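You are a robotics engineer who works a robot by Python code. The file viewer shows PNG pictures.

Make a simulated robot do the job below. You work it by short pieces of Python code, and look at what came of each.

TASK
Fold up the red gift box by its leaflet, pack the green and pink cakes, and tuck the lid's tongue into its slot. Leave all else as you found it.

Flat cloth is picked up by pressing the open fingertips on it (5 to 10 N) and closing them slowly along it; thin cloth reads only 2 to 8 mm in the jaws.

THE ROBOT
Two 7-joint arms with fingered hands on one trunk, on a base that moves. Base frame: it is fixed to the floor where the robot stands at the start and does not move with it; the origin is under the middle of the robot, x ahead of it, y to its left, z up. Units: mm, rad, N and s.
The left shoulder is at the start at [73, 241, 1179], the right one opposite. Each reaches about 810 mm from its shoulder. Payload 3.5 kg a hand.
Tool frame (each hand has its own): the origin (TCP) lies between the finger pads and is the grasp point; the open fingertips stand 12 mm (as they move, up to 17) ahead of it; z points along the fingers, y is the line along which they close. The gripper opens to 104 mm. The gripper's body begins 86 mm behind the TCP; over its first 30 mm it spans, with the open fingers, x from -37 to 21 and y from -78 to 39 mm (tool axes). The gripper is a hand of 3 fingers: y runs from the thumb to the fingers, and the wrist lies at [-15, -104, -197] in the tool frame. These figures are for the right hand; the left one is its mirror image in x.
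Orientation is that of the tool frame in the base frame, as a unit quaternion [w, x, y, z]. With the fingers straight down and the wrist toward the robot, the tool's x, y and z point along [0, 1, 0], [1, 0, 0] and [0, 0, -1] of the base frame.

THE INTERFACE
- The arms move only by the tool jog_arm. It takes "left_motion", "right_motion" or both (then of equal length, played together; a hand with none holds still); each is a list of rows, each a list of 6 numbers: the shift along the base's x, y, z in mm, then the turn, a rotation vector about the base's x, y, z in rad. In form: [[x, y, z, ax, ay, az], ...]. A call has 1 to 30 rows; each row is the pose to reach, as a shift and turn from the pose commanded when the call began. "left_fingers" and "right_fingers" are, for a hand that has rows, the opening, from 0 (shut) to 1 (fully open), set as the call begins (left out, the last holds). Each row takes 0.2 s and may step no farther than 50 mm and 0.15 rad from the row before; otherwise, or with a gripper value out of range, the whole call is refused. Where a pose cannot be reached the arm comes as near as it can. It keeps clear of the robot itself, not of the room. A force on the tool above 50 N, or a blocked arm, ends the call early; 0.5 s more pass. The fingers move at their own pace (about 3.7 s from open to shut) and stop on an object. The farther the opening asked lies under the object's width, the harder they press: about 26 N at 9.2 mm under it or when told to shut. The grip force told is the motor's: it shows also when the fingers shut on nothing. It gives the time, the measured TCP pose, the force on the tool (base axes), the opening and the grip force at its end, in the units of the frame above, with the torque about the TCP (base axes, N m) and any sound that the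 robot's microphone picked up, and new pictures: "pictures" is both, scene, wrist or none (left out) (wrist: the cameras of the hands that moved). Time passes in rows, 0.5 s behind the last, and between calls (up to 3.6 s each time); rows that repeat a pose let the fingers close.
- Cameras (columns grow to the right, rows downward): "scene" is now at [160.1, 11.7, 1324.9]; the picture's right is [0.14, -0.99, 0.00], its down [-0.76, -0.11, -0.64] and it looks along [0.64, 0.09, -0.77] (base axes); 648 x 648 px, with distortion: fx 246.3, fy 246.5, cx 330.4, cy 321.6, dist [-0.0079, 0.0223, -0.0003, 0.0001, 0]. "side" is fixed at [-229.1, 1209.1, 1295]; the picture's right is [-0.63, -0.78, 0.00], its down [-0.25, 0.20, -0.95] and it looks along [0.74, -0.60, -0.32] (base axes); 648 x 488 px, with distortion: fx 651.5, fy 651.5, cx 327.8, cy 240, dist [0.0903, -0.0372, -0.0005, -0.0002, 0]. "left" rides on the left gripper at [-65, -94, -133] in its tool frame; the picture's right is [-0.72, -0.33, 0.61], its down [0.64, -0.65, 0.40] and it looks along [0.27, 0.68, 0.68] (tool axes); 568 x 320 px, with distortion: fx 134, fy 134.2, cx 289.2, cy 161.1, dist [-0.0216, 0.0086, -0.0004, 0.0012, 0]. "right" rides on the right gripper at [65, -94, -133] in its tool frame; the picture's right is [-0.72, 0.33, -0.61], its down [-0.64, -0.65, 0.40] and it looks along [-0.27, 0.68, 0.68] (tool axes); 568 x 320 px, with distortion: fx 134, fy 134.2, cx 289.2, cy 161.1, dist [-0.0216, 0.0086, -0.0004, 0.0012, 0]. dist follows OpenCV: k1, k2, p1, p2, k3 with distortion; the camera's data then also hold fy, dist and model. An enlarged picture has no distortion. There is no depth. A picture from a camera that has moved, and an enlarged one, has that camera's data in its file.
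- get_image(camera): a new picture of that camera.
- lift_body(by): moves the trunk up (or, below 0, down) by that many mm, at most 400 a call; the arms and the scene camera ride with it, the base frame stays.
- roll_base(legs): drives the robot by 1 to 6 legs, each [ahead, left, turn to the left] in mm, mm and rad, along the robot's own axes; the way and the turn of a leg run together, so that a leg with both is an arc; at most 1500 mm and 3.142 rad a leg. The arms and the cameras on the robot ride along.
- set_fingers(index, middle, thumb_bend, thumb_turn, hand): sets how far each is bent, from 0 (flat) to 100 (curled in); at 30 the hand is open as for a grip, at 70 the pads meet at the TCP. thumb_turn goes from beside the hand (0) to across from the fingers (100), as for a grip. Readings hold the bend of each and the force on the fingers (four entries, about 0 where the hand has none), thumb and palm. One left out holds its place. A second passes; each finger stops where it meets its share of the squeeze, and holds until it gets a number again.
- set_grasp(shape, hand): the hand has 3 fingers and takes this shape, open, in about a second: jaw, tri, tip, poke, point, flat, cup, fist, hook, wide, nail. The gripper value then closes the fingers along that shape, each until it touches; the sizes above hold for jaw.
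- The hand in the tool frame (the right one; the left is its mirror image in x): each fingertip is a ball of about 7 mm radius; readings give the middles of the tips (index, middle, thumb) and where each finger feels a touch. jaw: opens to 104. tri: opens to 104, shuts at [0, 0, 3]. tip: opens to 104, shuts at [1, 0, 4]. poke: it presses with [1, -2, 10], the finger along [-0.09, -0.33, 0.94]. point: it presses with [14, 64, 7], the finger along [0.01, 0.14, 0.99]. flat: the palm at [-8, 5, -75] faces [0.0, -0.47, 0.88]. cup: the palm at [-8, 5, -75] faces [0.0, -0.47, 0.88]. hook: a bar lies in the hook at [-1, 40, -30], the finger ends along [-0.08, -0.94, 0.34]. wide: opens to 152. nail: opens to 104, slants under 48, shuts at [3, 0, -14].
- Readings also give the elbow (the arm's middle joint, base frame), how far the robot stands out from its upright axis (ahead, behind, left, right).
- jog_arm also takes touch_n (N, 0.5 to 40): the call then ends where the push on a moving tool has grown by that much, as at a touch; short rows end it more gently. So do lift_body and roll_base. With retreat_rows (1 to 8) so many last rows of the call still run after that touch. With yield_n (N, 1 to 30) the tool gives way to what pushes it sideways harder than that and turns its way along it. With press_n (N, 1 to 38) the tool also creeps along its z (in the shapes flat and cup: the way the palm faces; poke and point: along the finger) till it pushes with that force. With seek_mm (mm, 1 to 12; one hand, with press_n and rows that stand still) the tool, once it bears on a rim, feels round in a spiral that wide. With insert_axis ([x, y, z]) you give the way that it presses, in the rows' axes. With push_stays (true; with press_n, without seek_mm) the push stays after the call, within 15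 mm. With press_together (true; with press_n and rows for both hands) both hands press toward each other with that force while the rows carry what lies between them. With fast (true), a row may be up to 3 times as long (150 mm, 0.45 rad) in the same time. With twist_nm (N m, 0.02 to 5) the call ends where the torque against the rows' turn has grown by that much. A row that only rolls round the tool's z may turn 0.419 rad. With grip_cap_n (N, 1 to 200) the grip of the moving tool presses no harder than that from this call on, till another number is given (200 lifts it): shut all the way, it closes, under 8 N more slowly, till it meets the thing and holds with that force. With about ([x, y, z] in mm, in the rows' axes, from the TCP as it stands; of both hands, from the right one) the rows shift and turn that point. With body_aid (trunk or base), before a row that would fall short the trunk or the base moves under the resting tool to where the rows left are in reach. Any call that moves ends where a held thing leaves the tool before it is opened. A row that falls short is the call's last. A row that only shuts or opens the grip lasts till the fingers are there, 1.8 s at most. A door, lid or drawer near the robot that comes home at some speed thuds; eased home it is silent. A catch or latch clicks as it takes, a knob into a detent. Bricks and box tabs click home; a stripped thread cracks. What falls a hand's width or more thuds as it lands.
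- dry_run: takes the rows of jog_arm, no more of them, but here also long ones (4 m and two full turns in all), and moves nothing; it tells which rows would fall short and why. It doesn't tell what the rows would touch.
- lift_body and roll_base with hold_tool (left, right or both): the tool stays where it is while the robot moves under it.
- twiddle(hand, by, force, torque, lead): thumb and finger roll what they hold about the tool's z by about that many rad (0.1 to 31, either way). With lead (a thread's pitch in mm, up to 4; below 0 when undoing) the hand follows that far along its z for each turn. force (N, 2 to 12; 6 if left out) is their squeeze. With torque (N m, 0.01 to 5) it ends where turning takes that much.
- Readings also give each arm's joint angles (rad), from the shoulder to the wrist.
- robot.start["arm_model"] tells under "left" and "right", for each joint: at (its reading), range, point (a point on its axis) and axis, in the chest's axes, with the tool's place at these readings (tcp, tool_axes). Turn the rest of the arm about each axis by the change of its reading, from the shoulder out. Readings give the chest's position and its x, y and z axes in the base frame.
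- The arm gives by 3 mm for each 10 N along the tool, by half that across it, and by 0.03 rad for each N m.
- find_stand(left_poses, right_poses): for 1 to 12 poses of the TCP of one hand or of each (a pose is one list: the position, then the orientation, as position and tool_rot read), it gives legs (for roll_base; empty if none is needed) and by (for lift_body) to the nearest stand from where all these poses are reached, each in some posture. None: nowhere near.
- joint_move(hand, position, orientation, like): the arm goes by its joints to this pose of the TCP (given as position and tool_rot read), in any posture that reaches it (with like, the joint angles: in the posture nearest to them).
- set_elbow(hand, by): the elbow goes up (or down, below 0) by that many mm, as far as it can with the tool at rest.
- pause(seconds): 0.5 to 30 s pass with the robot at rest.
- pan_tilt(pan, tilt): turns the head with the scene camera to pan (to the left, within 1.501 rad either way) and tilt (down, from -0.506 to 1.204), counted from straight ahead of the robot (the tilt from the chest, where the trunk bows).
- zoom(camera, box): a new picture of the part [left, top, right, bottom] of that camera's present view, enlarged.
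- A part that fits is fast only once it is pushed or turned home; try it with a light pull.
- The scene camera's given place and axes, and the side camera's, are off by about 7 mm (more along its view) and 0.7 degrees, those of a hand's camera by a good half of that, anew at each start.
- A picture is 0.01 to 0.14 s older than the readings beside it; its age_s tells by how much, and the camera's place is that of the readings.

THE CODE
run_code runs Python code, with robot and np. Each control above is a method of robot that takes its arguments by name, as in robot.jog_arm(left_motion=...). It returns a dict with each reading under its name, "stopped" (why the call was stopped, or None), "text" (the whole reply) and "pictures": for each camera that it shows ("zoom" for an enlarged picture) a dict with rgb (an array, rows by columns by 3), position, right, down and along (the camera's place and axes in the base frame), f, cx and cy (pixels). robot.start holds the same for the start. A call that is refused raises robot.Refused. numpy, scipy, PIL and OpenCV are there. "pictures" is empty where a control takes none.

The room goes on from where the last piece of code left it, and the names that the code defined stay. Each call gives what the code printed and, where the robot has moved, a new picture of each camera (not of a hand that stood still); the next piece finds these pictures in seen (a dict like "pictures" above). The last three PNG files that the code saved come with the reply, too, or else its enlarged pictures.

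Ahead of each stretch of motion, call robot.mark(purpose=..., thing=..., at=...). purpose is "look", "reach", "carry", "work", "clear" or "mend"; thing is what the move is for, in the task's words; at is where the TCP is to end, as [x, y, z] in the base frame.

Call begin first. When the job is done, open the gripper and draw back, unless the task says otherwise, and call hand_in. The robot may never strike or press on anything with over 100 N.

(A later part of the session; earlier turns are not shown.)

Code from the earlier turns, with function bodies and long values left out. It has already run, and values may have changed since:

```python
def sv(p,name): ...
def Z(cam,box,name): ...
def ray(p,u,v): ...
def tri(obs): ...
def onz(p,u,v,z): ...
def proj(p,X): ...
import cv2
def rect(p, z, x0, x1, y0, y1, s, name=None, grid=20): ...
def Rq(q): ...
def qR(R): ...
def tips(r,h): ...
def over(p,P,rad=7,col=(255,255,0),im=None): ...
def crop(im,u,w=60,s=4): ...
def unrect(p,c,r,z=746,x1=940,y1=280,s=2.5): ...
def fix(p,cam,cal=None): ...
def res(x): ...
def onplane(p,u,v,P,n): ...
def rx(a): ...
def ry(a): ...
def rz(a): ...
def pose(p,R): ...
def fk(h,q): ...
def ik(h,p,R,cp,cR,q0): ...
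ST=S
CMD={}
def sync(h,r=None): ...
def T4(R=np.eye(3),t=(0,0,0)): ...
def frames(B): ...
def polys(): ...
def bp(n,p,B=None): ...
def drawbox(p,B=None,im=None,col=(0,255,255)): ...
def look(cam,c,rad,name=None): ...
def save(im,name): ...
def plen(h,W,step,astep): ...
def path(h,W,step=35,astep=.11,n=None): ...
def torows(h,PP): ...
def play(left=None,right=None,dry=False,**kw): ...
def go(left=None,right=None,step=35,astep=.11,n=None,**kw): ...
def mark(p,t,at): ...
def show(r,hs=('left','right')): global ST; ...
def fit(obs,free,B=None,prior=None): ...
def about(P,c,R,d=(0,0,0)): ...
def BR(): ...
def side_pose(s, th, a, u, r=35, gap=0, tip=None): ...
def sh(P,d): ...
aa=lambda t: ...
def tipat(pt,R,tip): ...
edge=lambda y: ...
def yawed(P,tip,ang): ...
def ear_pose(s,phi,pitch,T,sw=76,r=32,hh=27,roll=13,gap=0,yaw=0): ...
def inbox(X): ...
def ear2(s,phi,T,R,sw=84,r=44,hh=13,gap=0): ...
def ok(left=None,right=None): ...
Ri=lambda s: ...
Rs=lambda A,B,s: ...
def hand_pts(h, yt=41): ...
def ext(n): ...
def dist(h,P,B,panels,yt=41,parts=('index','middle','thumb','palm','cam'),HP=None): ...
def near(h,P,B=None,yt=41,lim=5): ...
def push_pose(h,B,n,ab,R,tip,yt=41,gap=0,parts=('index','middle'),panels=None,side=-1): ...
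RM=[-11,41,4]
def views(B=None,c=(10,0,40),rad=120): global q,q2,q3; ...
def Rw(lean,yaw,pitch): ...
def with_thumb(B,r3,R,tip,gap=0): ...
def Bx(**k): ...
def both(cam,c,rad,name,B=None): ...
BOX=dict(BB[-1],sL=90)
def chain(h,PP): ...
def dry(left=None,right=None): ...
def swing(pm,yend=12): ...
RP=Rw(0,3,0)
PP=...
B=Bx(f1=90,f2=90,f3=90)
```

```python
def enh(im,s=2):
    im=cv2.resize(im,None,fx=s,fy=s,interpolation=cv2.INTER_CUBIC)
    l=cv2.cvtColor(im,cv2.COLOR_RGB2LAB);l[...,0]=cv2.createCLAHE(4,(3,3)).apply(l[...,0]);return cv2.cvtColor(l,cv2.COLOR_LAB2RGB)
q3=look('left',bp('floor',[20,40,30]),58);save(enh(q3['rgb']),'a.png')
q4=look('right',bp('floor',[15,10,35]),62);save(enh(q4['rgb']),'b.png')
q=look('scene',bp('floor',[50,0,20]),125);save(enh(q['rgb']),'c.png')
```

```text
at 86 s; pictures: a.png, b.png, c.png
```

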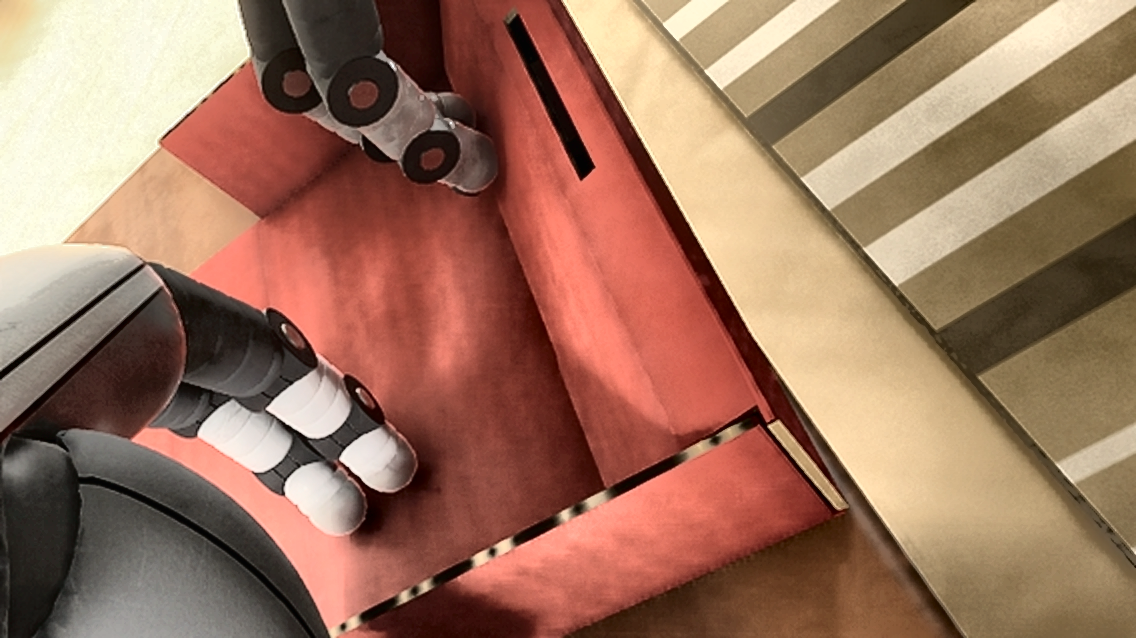

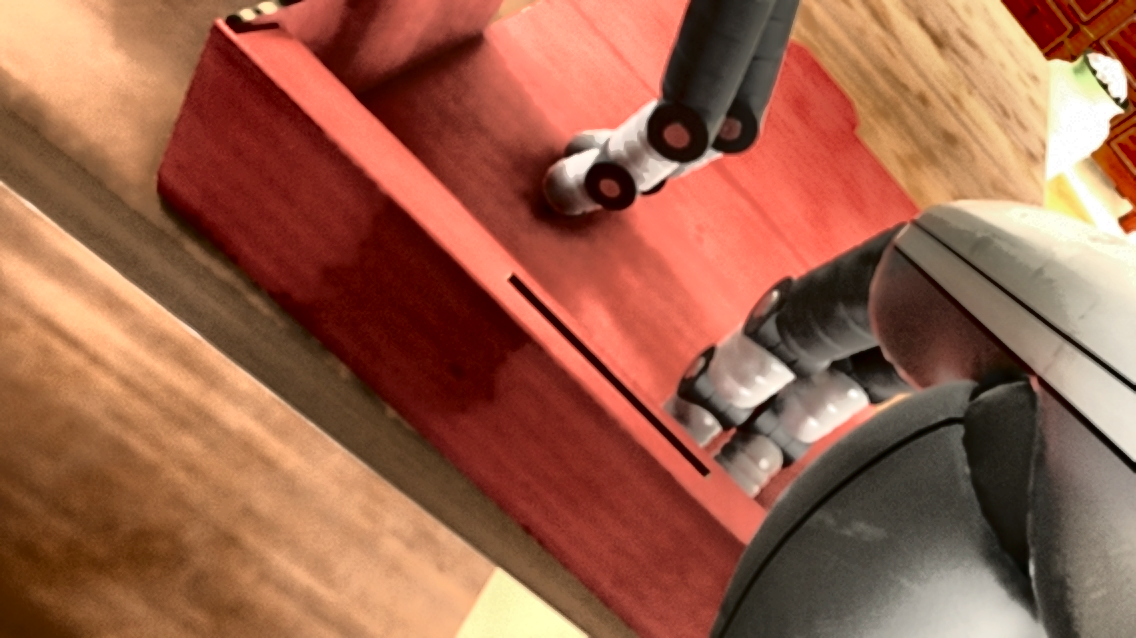

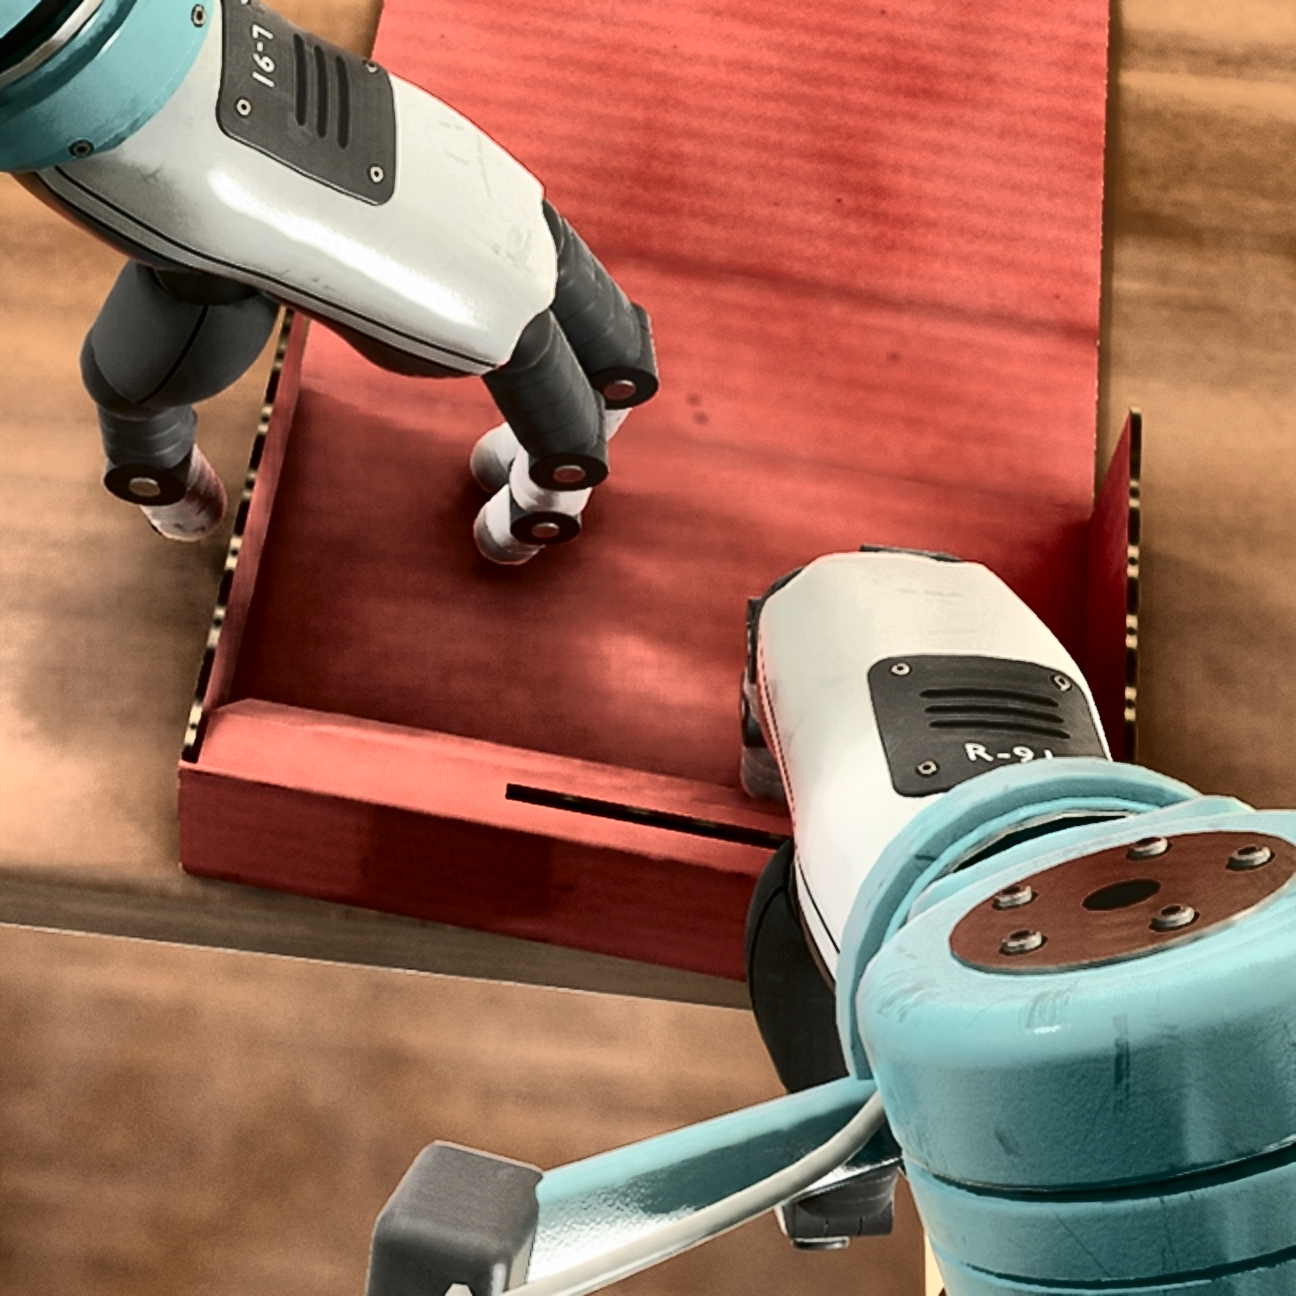

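```python
h2=lambda a,b:((a-.5)/2,(b-.5)/2)
obsS=[(q,'f1',(-44,86,-.8),h2(180,766)),(q,'f1',(0,86,-.8),h2(184,870)),(q,'sR',(114,-45),h2(1135,408)),(q,'floor',(116,-86,.8),h2(1092,516)),(q,'f3',(-42.8,81,-.8),h2(247,698)),(q,'f3',(0,84,-.8),h2(211,711)),(q,'f2',(-6.8,26.7,-.8),h2(507,791))]
BOX=fit(obsS,['x','y','yaw','f1','f2','f3','sR'],Bx(f1=91,f2=105,f3=50))
print([inbox(bp('f3',p)).round(1) for p in([0,0,0],[-42.8,0,0])],[inbox(x).round(1) for x in tips(ST,'right')],near('right',CMD['right']))
obsL=[(q3,'f1',(-44,86,-.8),h2(775,420)),(q3,'f1',(0,86,-.8),h2(848,508)),(q3,'sR',(114,-45),h2(161,144)),(q3,'floor',(116,-86,.8),h2(262,218)),(q3,'f3',(0,84,-.8),h2(672,435)),(q3,'f2',(-6.8,26.7,-.8),h2(588,174)),(q3,'f2',(-6.8,-26.7,-.8),h2(510,15))]
B=fit(obsL,['x','y','z','yaw','pitch','roll','f2'])
save(drawbox(q3,B),'a.png');save(drawbox(q),'b.png')
```

```text
{'x': 543.0, 'y': 85.7, 'yaw': -2.9, 'f1': 90.9, 'f2': 108.7, 'f3': 38.6, 'sR': 92.2} res [ 0.4 -0.1  0.   0.2  0.  -0.   0.3 -0.2  0.   0.  -0.5 -0.2 -0.2  0.2]
[array([13.2,  0. , 39.5]), array([35.8,  0. ,  3.2])] [array([ 31.9, -24.2,  17.7]), array([ 34.5, -42. ,  17.6]), array([-47.4, -37.1,  16.3])] {'index-f3': -3.9, 'middle-f3': -2.2}
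{'x': 542.1, 'y': 79.8, 'z': 756.4, 'yaw': -2.8, 'pitch': -0.8, 'roll': -0.8, 'f2': 72.3} res [ 0.2  0.1 -0.8 -0.5  0.8 -0.3 -0.5  0.9  0.1  1.2  0.4 -0.5 -0.1 -0.8]
at 86 s; pictures: a.png, b.png
```

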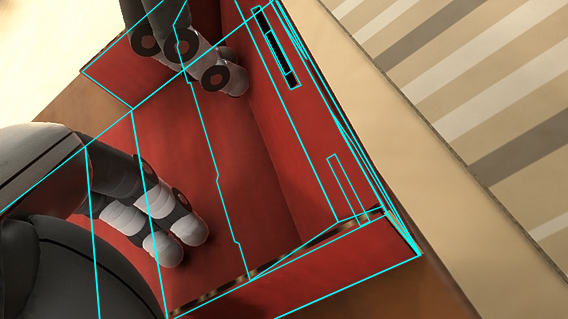

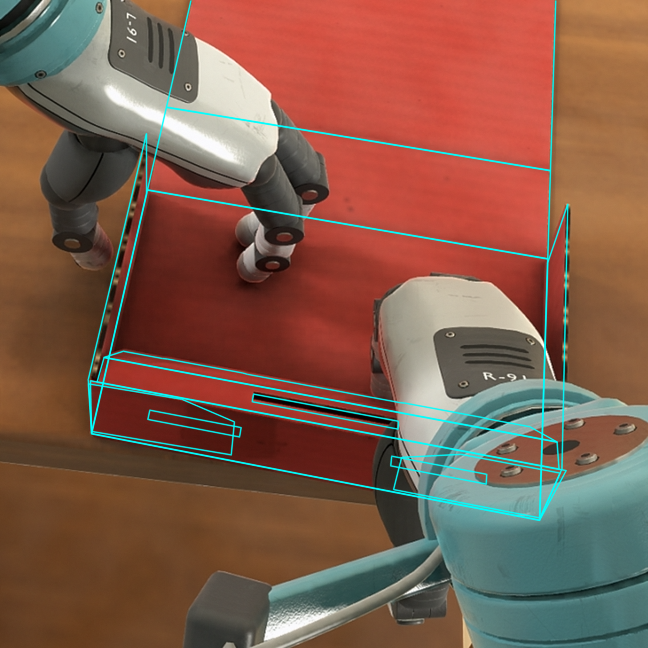

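```python
RP=Rw(0,0,0);RMn=ST['right_fingertips'][1];R_=CMD['right'][1];print(ST['right_fingertips'])
PP=[tipat([u,-41,z],Rs(R_,RP,s),RMn) for u,z,s in((34.5,15.5,.35),(35,13.5,.7),(35.7,11.7,1))]
mark('work','red gift box',PP[-1][0]);play(right=PP)
print([inbox(x).round(1) for x in tips(ST,'right')])
show(robot.set_fingers(thumb_bend=70,hand='right'));print([inbox(x).round(1) for x in tips(ST,'right')],ST['right_bend'])
q3=look('left',bp('floor',[20,20,30]),58);save(enh(q3['rgb']),'a.png')
q2=both('side',[10,0,30],65,'b.png')
```

```text
[[5.3, 38.7, 4.0], [-12.6, 39.6, 4.2], [0.4, -41.5, 3.9]]
  err right [1.2 0.3 0.5] [ 0.1  0.2 -0.2]
t 86.7 stopped: None
  L [623.9 157.4 776.2] F [-0.7, 0.3, 3.2] w 51.2 ff [0.0, 2.9, 0.0, 0.0, 0.0, 0.1] tips [[625.2, 116.7, 768.7], [642.2, 118.0, 769.2], [619.9, 182.6, 775.5]] touch [None, [639.4, 118.9, 761.0], None]
  R [538.8  57.8 777.6] F [0.4, -0.8, 0.9] w 68.2 ff [1.1, 0.4, 0.0, 0.0, 0.0, 0.0] tips [[580.3, 61.1, 773.5], [579.1, 44.8, 773.0], [497.4, 60.5, 773.9]] touch [[575.1, 62.2, 770.0], [573.8, 45.0, 770.6], None]
[array([ 38.5, -22.6,  12.3]), array([ 38.2, -39. ,  11.8]), array([-44.3, -27.5,  12.7])]
t 87.7 stopped: None left_mean force=[-0.98, 0.47, 3.14] right_mean force=[1.04, -0.08, 1.23]
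  L [623.9 157.3 776.2] F [-1.7, 0.8, 2.7] w 51.2 ff [0.0, 3.1, 0.1, 0.0, 0.1, 0.0] tips [[625.2, 116.6, 768.7], [642.2, 117.9, 769.2], [619.9, 182.5, 775.5]] touch [None, [639.0, 118.5, 761.2], None]
  R [538.5  57.6 777.6] F [0.5, -0.2, 1.5] w 34.9 ff [1.2, 0.2, 0.0, 0.0, 0.0, 0.0] tips [[579.1, 61.6, 772.8], [578.8, 44.6, 773.0], [530.1, 61.8, 774.5]] touch [[575.2, 61.0, 768.8], [574.0, 44.7, 769.8], None]
[array([ 37.2, -22.2,  11.6]), array([ 37.9, -39.2,  11.8]), array([-11.7, -24.6,  13.3])] [43.0, 44.0, 71.0, 100.0]
at 88 s; pictures: scene, right, side, a.png, b.png
```

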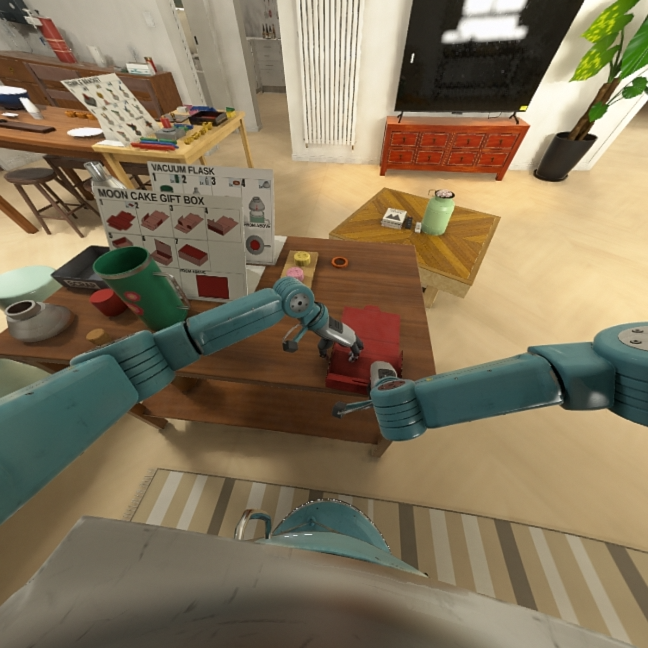

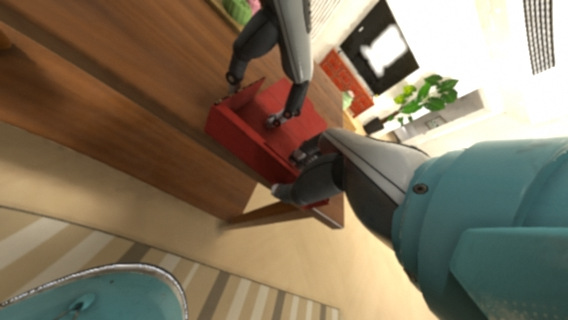

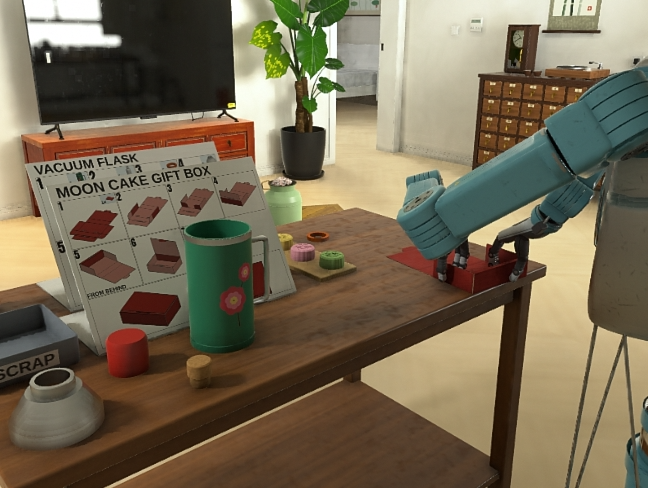

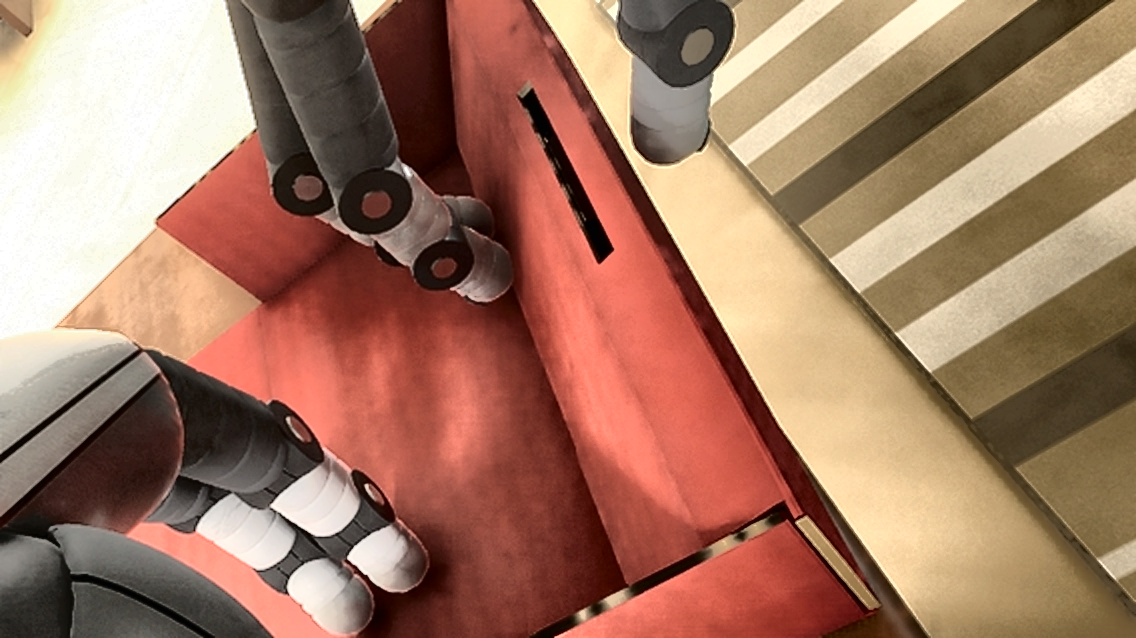

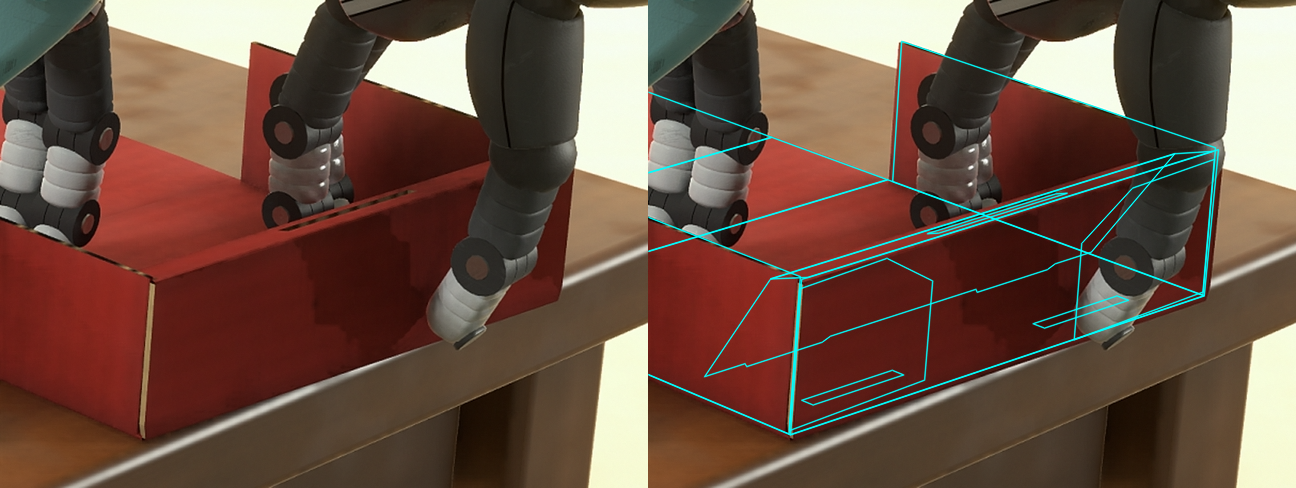

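```python
show(robot.set_fingers(index=61,middle=61,thumb_bend=73,hand='right'));print([inbox(x).round(1) for x in tips(ST,'right')],ST['right_bend']);print(ST['text'][-300:])
B=Bx(f1=90,f2=90,f3=90)
q3=look('left',bp('floor',[20,20,30]),58);save(enh(q3['rgb']),'a.png')
q2=both('side',[10,0,30],65,'b.png',B);q=both('scene',[20,30,30],80,'c.png',B)
```

```text
t 88.9 stopped: None left_mean force=[-0.59, 0.18, 2.49] right_mean force=[0.97, 0.63, 1.78]
  L [624.1 157.5 776.1] F [0.7, -0.1, 3.2] w 51.2 ff [0.0, 2.3, 0.1, 0.1, 0.0, 0.1] tips [[625.4, 116.8, 768.4], [643.6, 118.2, 768.8], [620.1, 182.7, 775.5]] touch [None, [639.8, 118.1, 760.5], None]
  R [536.2  56.1 777.5] F [-2.7, 0.4, 3.2] w 19.5 ff [3.3, 9.2, 0.1, 0.1, 13.4, 0.0] tips [[566.1, 60.5, 772.8], [565.2, 42.0, 770.5], [531.3, 58.5, 775.1]] touch [[561.6, 60.9, 771.3], [561.4, 42.9, 769.7], [537.3, 58.5, 775.0]]
[array([ 24.3, -24. ,  11.6]), array([ 24.5, -42.5,   9.3]), array([-10.3, -27.7,  13.9])] [52.0, 51.0, 74.0, 100.0]
08.4, 1076.1]
trunk travel left (down, up): [-275.0, 479.0]
robot x, y, heading: [126.2, 111.0, 0.003]
stands out: [550.0, 240.0, 411.0, 385.0]
chest position: [182.9, 110.2, 1181.1]
chest axes: [[0.9891, 0.0019, -0.1475], [-0.0019, 1.0, 0.0], [0.1475, 0.0003, 0.9891]]
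head pan, tilt: [0.141, 0.873]
at 89 s; pictures: scene, right, side, a.png, b.png, c.png
```

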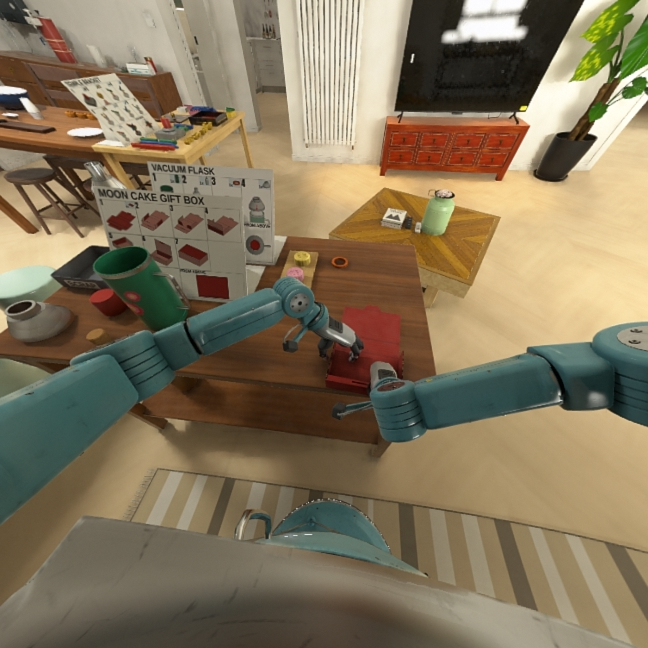

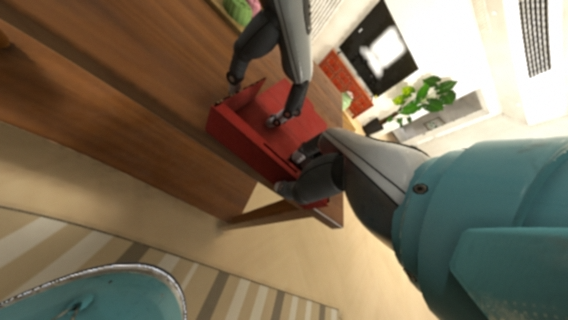

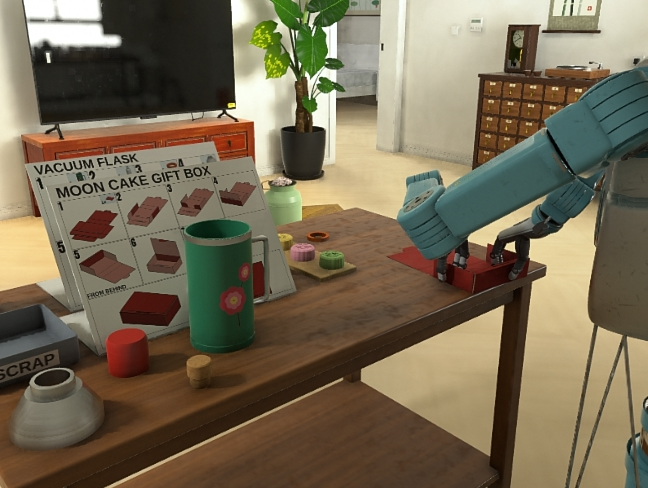

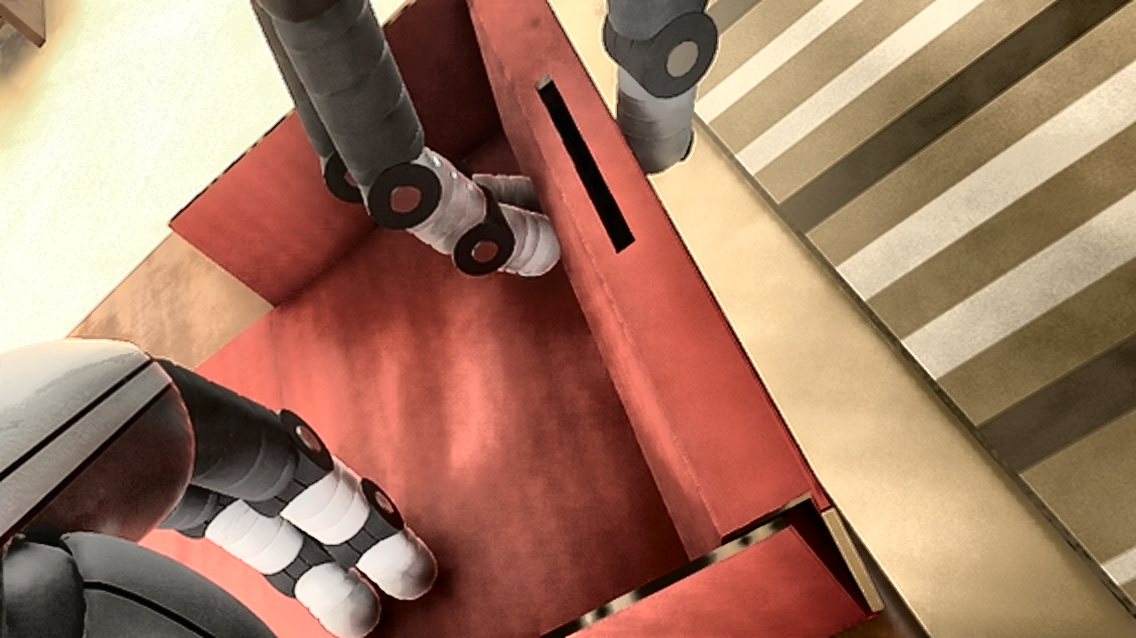

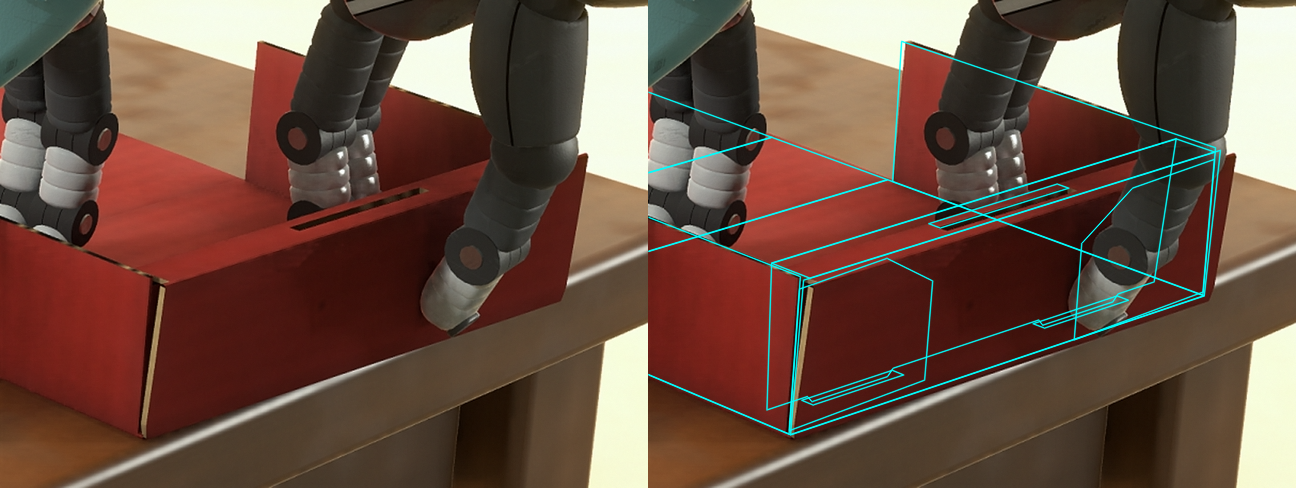

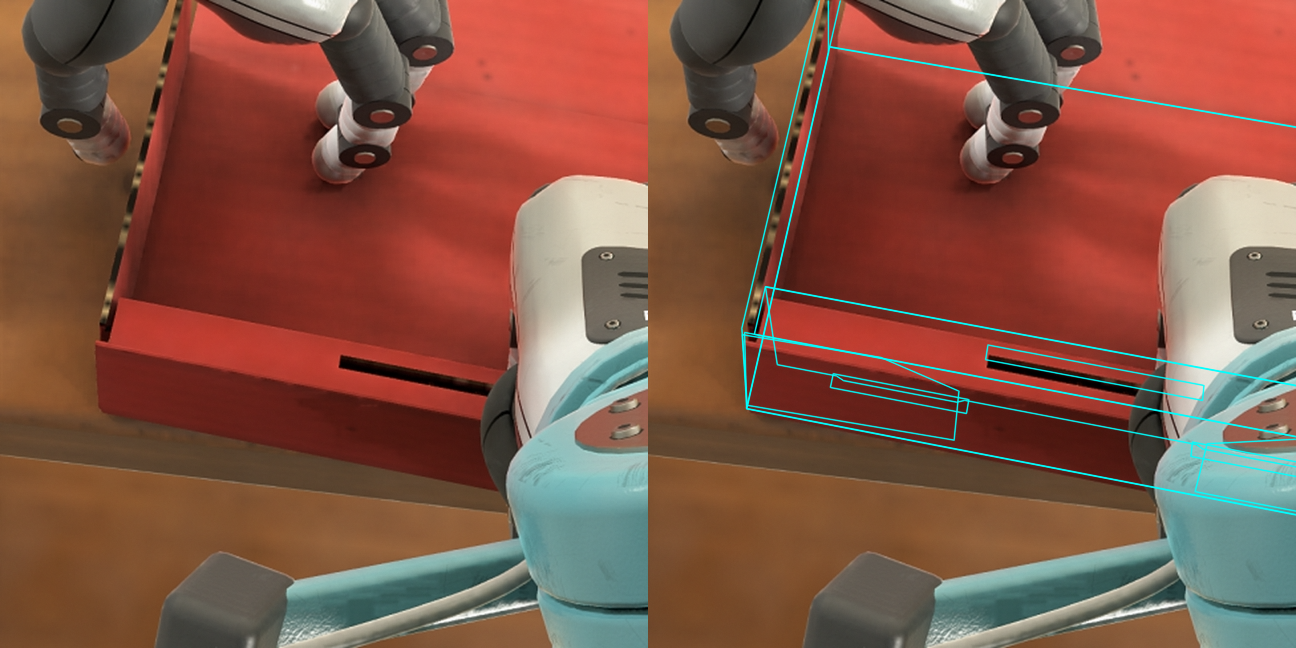

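```python
show(robot.set_fingers(index=66,middle=66,hand='right'));print([inbox(x).round(1) for x in tips(ST,'right')],ST['right_bend'],ST['right_grasp_force'])
q3=look('left',bp('floor',[20,20,30]),58);save(enh(q3['rgb']),'a.png')
q2=both('side',[10,0,30],65,'b.png',B);q=both('scene',[20,30,30],80,'c.png',B)
```

```text
t 91.1 stopped: None left_mean force=[0.41, -0.39, 2.67] right_mean force=[-0.62, 0.16, 0.35]
  L [624.3 157.7 776.1] F [-0.5, -0.1, 3.3] w 51.2 ff [0.1, 2.9, 0.1, 0.1, 0.0, 0.1] tips [[625.6, 117.0, 768.4], [643.8, 118.4, 768.8], [620.3, 182.9, 775.5]] touch [None, [639.5, 116.4, 761.4], None]
  R [537.   56.7 778.1] F [0.0, 0.5, 0.6] w 11.3 ff [4.5, 7.0, 0.0, 0.0, 11.2, 0.1] tips [[557.4, 62.3, 772.6], [555.4, 44.8, 773.2], [532.0, 56.5, 775.9]] touch [[552.4, 63.2, 771.4], [551.3, 44.5, 773.1], [536.9, 54.9, 777.0]]
[array([ 15.6, -22.7,  11.4]), array([ 14.5, -40.2,  12. ]), array([ -9.5, -29.7,  14.7])] [58.0, 60.0, 71.0, 100.0] 11.6
at 91 s; pictures: scene, right, side, a.png, b.png, c.png
```

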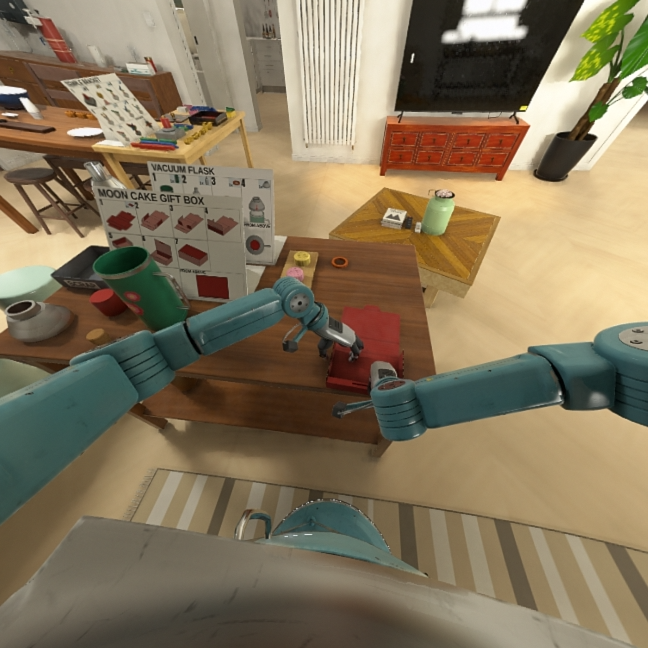

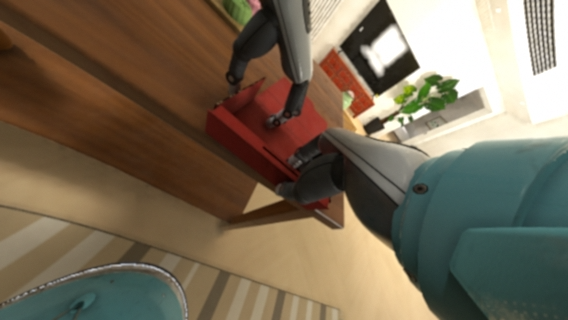

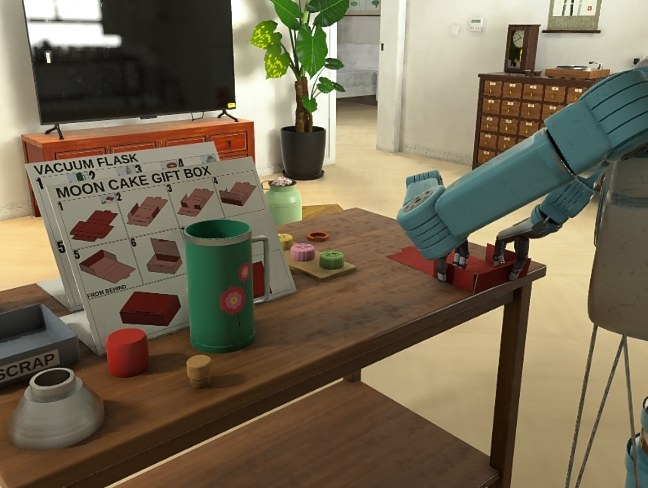

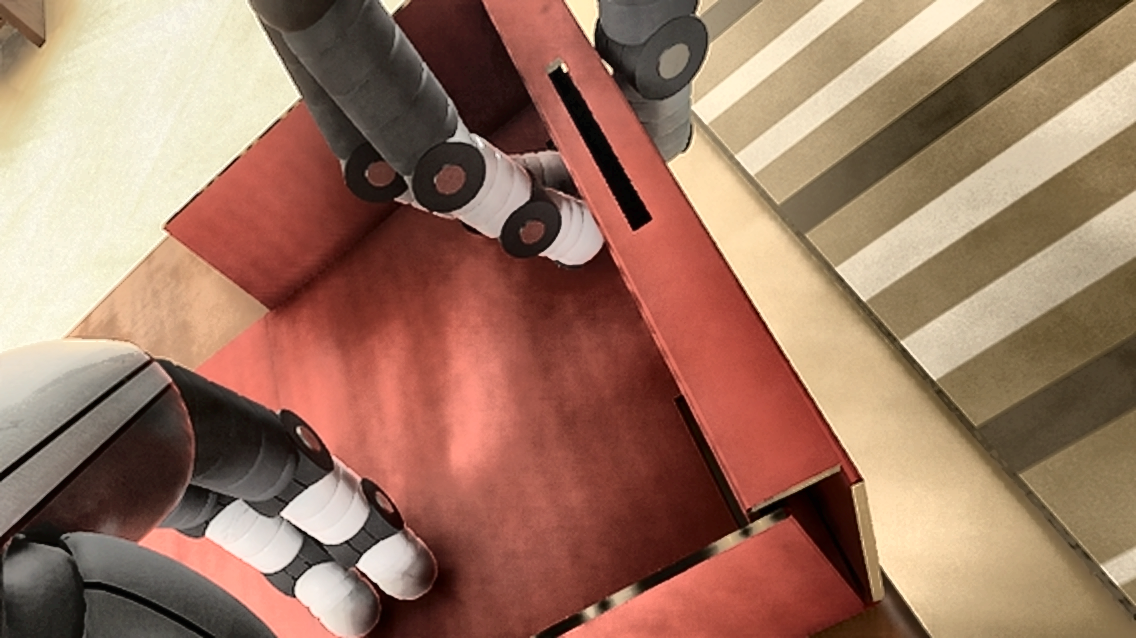

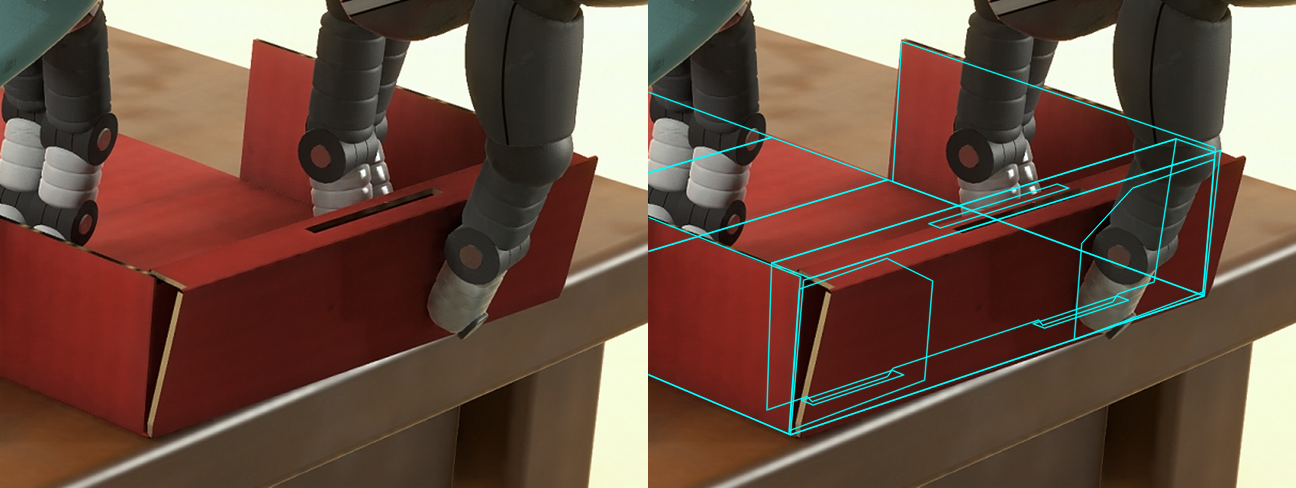

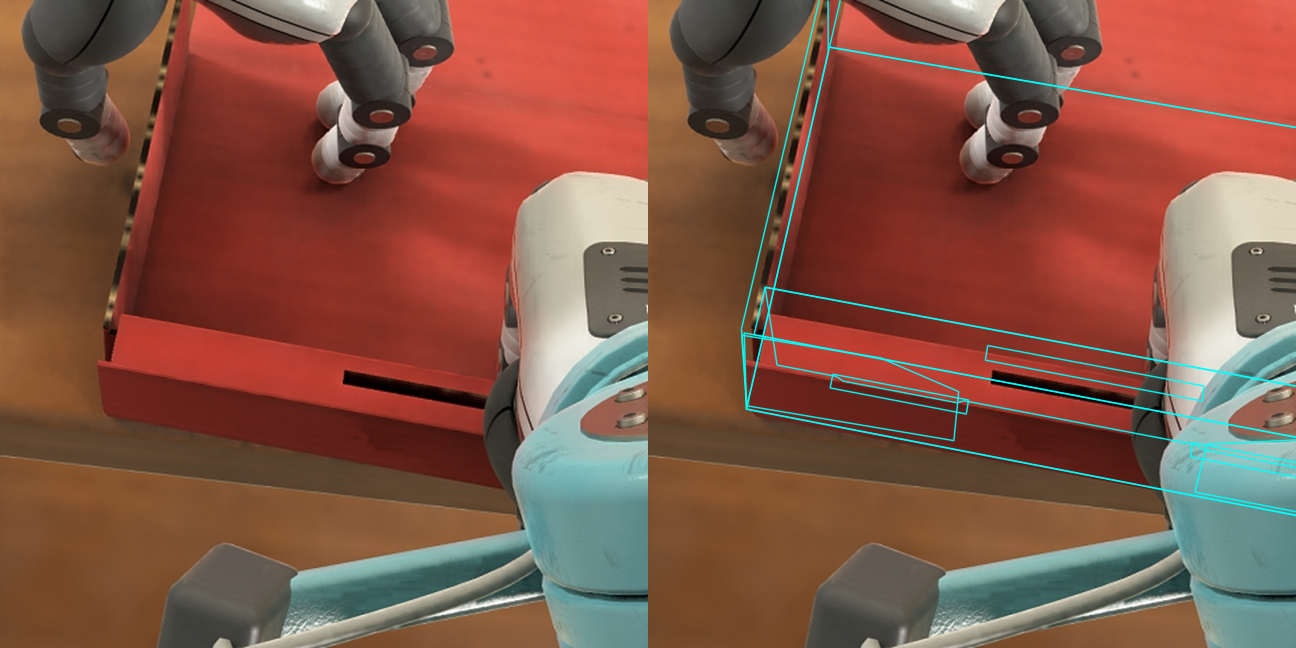

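```python
print(ST['text'][-250:])
sync('right');P0=CMD['right'];c=bp('floor',[0,-30,0])
PP=[about(P0,c,BR()@ry(a)@BR().T) for a in(2,4.5,7,9.5,11.5,13)]
if ok(right=PP):
    mark('work','red gift box',PP[-1][0]);play(right=PP)
print([inbox(x).round(1) for x in tips(ST,'right')],ST['right_bend'],ST['right_wrist_torque'])
q3=look('left',bp('floor',[20,20,30]),58);save(enh(q3['rgb']),'a.png')
q2=both('side',[10,0,30],65,'b.png',B);q=both('scene',[20,30,30],80,'c.png',B)
```

```text
75.0, 479.0]
robot x, y, heading: [126.2, 111.0, 0.003]
stands out: [550.0, 240.0, 411.0, 386.0]
chest position: [183.3, 110.1, 1181.1]
chest axes: [[0.989, 0.0019, -0.1479], [-0.002, 1.0, 0.0], [0.1479, 0.0003, 0.989]]
head pan, tilt: [0.141, 0.873]
  err right [0.9 0.6 0.7] [ 0.  -0.5  0.2]
t 92.7 stopped: None
  L [623.8 157.6 776.1] F [-1.5, 0.0, 3.4] w 51.2 ff [0.1, 2.9, 0.0, 0.0, 0.0, 0.0] tips [[625.1, 116.9, 768.4], [642.3, 117.4, 769.1], [619.8, 182.8, 775.5]] touch [None, [638.1, 117.0, 760.6], None]
  R [541.8  57.1 779.4] F [0.1, 0.0, 2.6] w 11.3 ff [18.9, 6.6, 0.1, 0.0, 14.1, 0.0] tips [[557.5, 63.7, 771.0], [556.2, 46.3, 771.2], [533.9, 56.1, 779.0]] touch [[555.8, 63.4, 764.7], [551.8, 46.9, 772.2], [538.7, 56.1, 779.6]]
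[array([ 15.6, -21.2,   9.8]), array([ 15.3, -38.7,  10. ]), array([ -7.6, -30. ,  17.8])] [61.0, 63.0, 67.0, 100.0] [0.13, -0.32, 0.03]
at 93 s; pictures: scene, right, side, a.png, b.png, c.png
```

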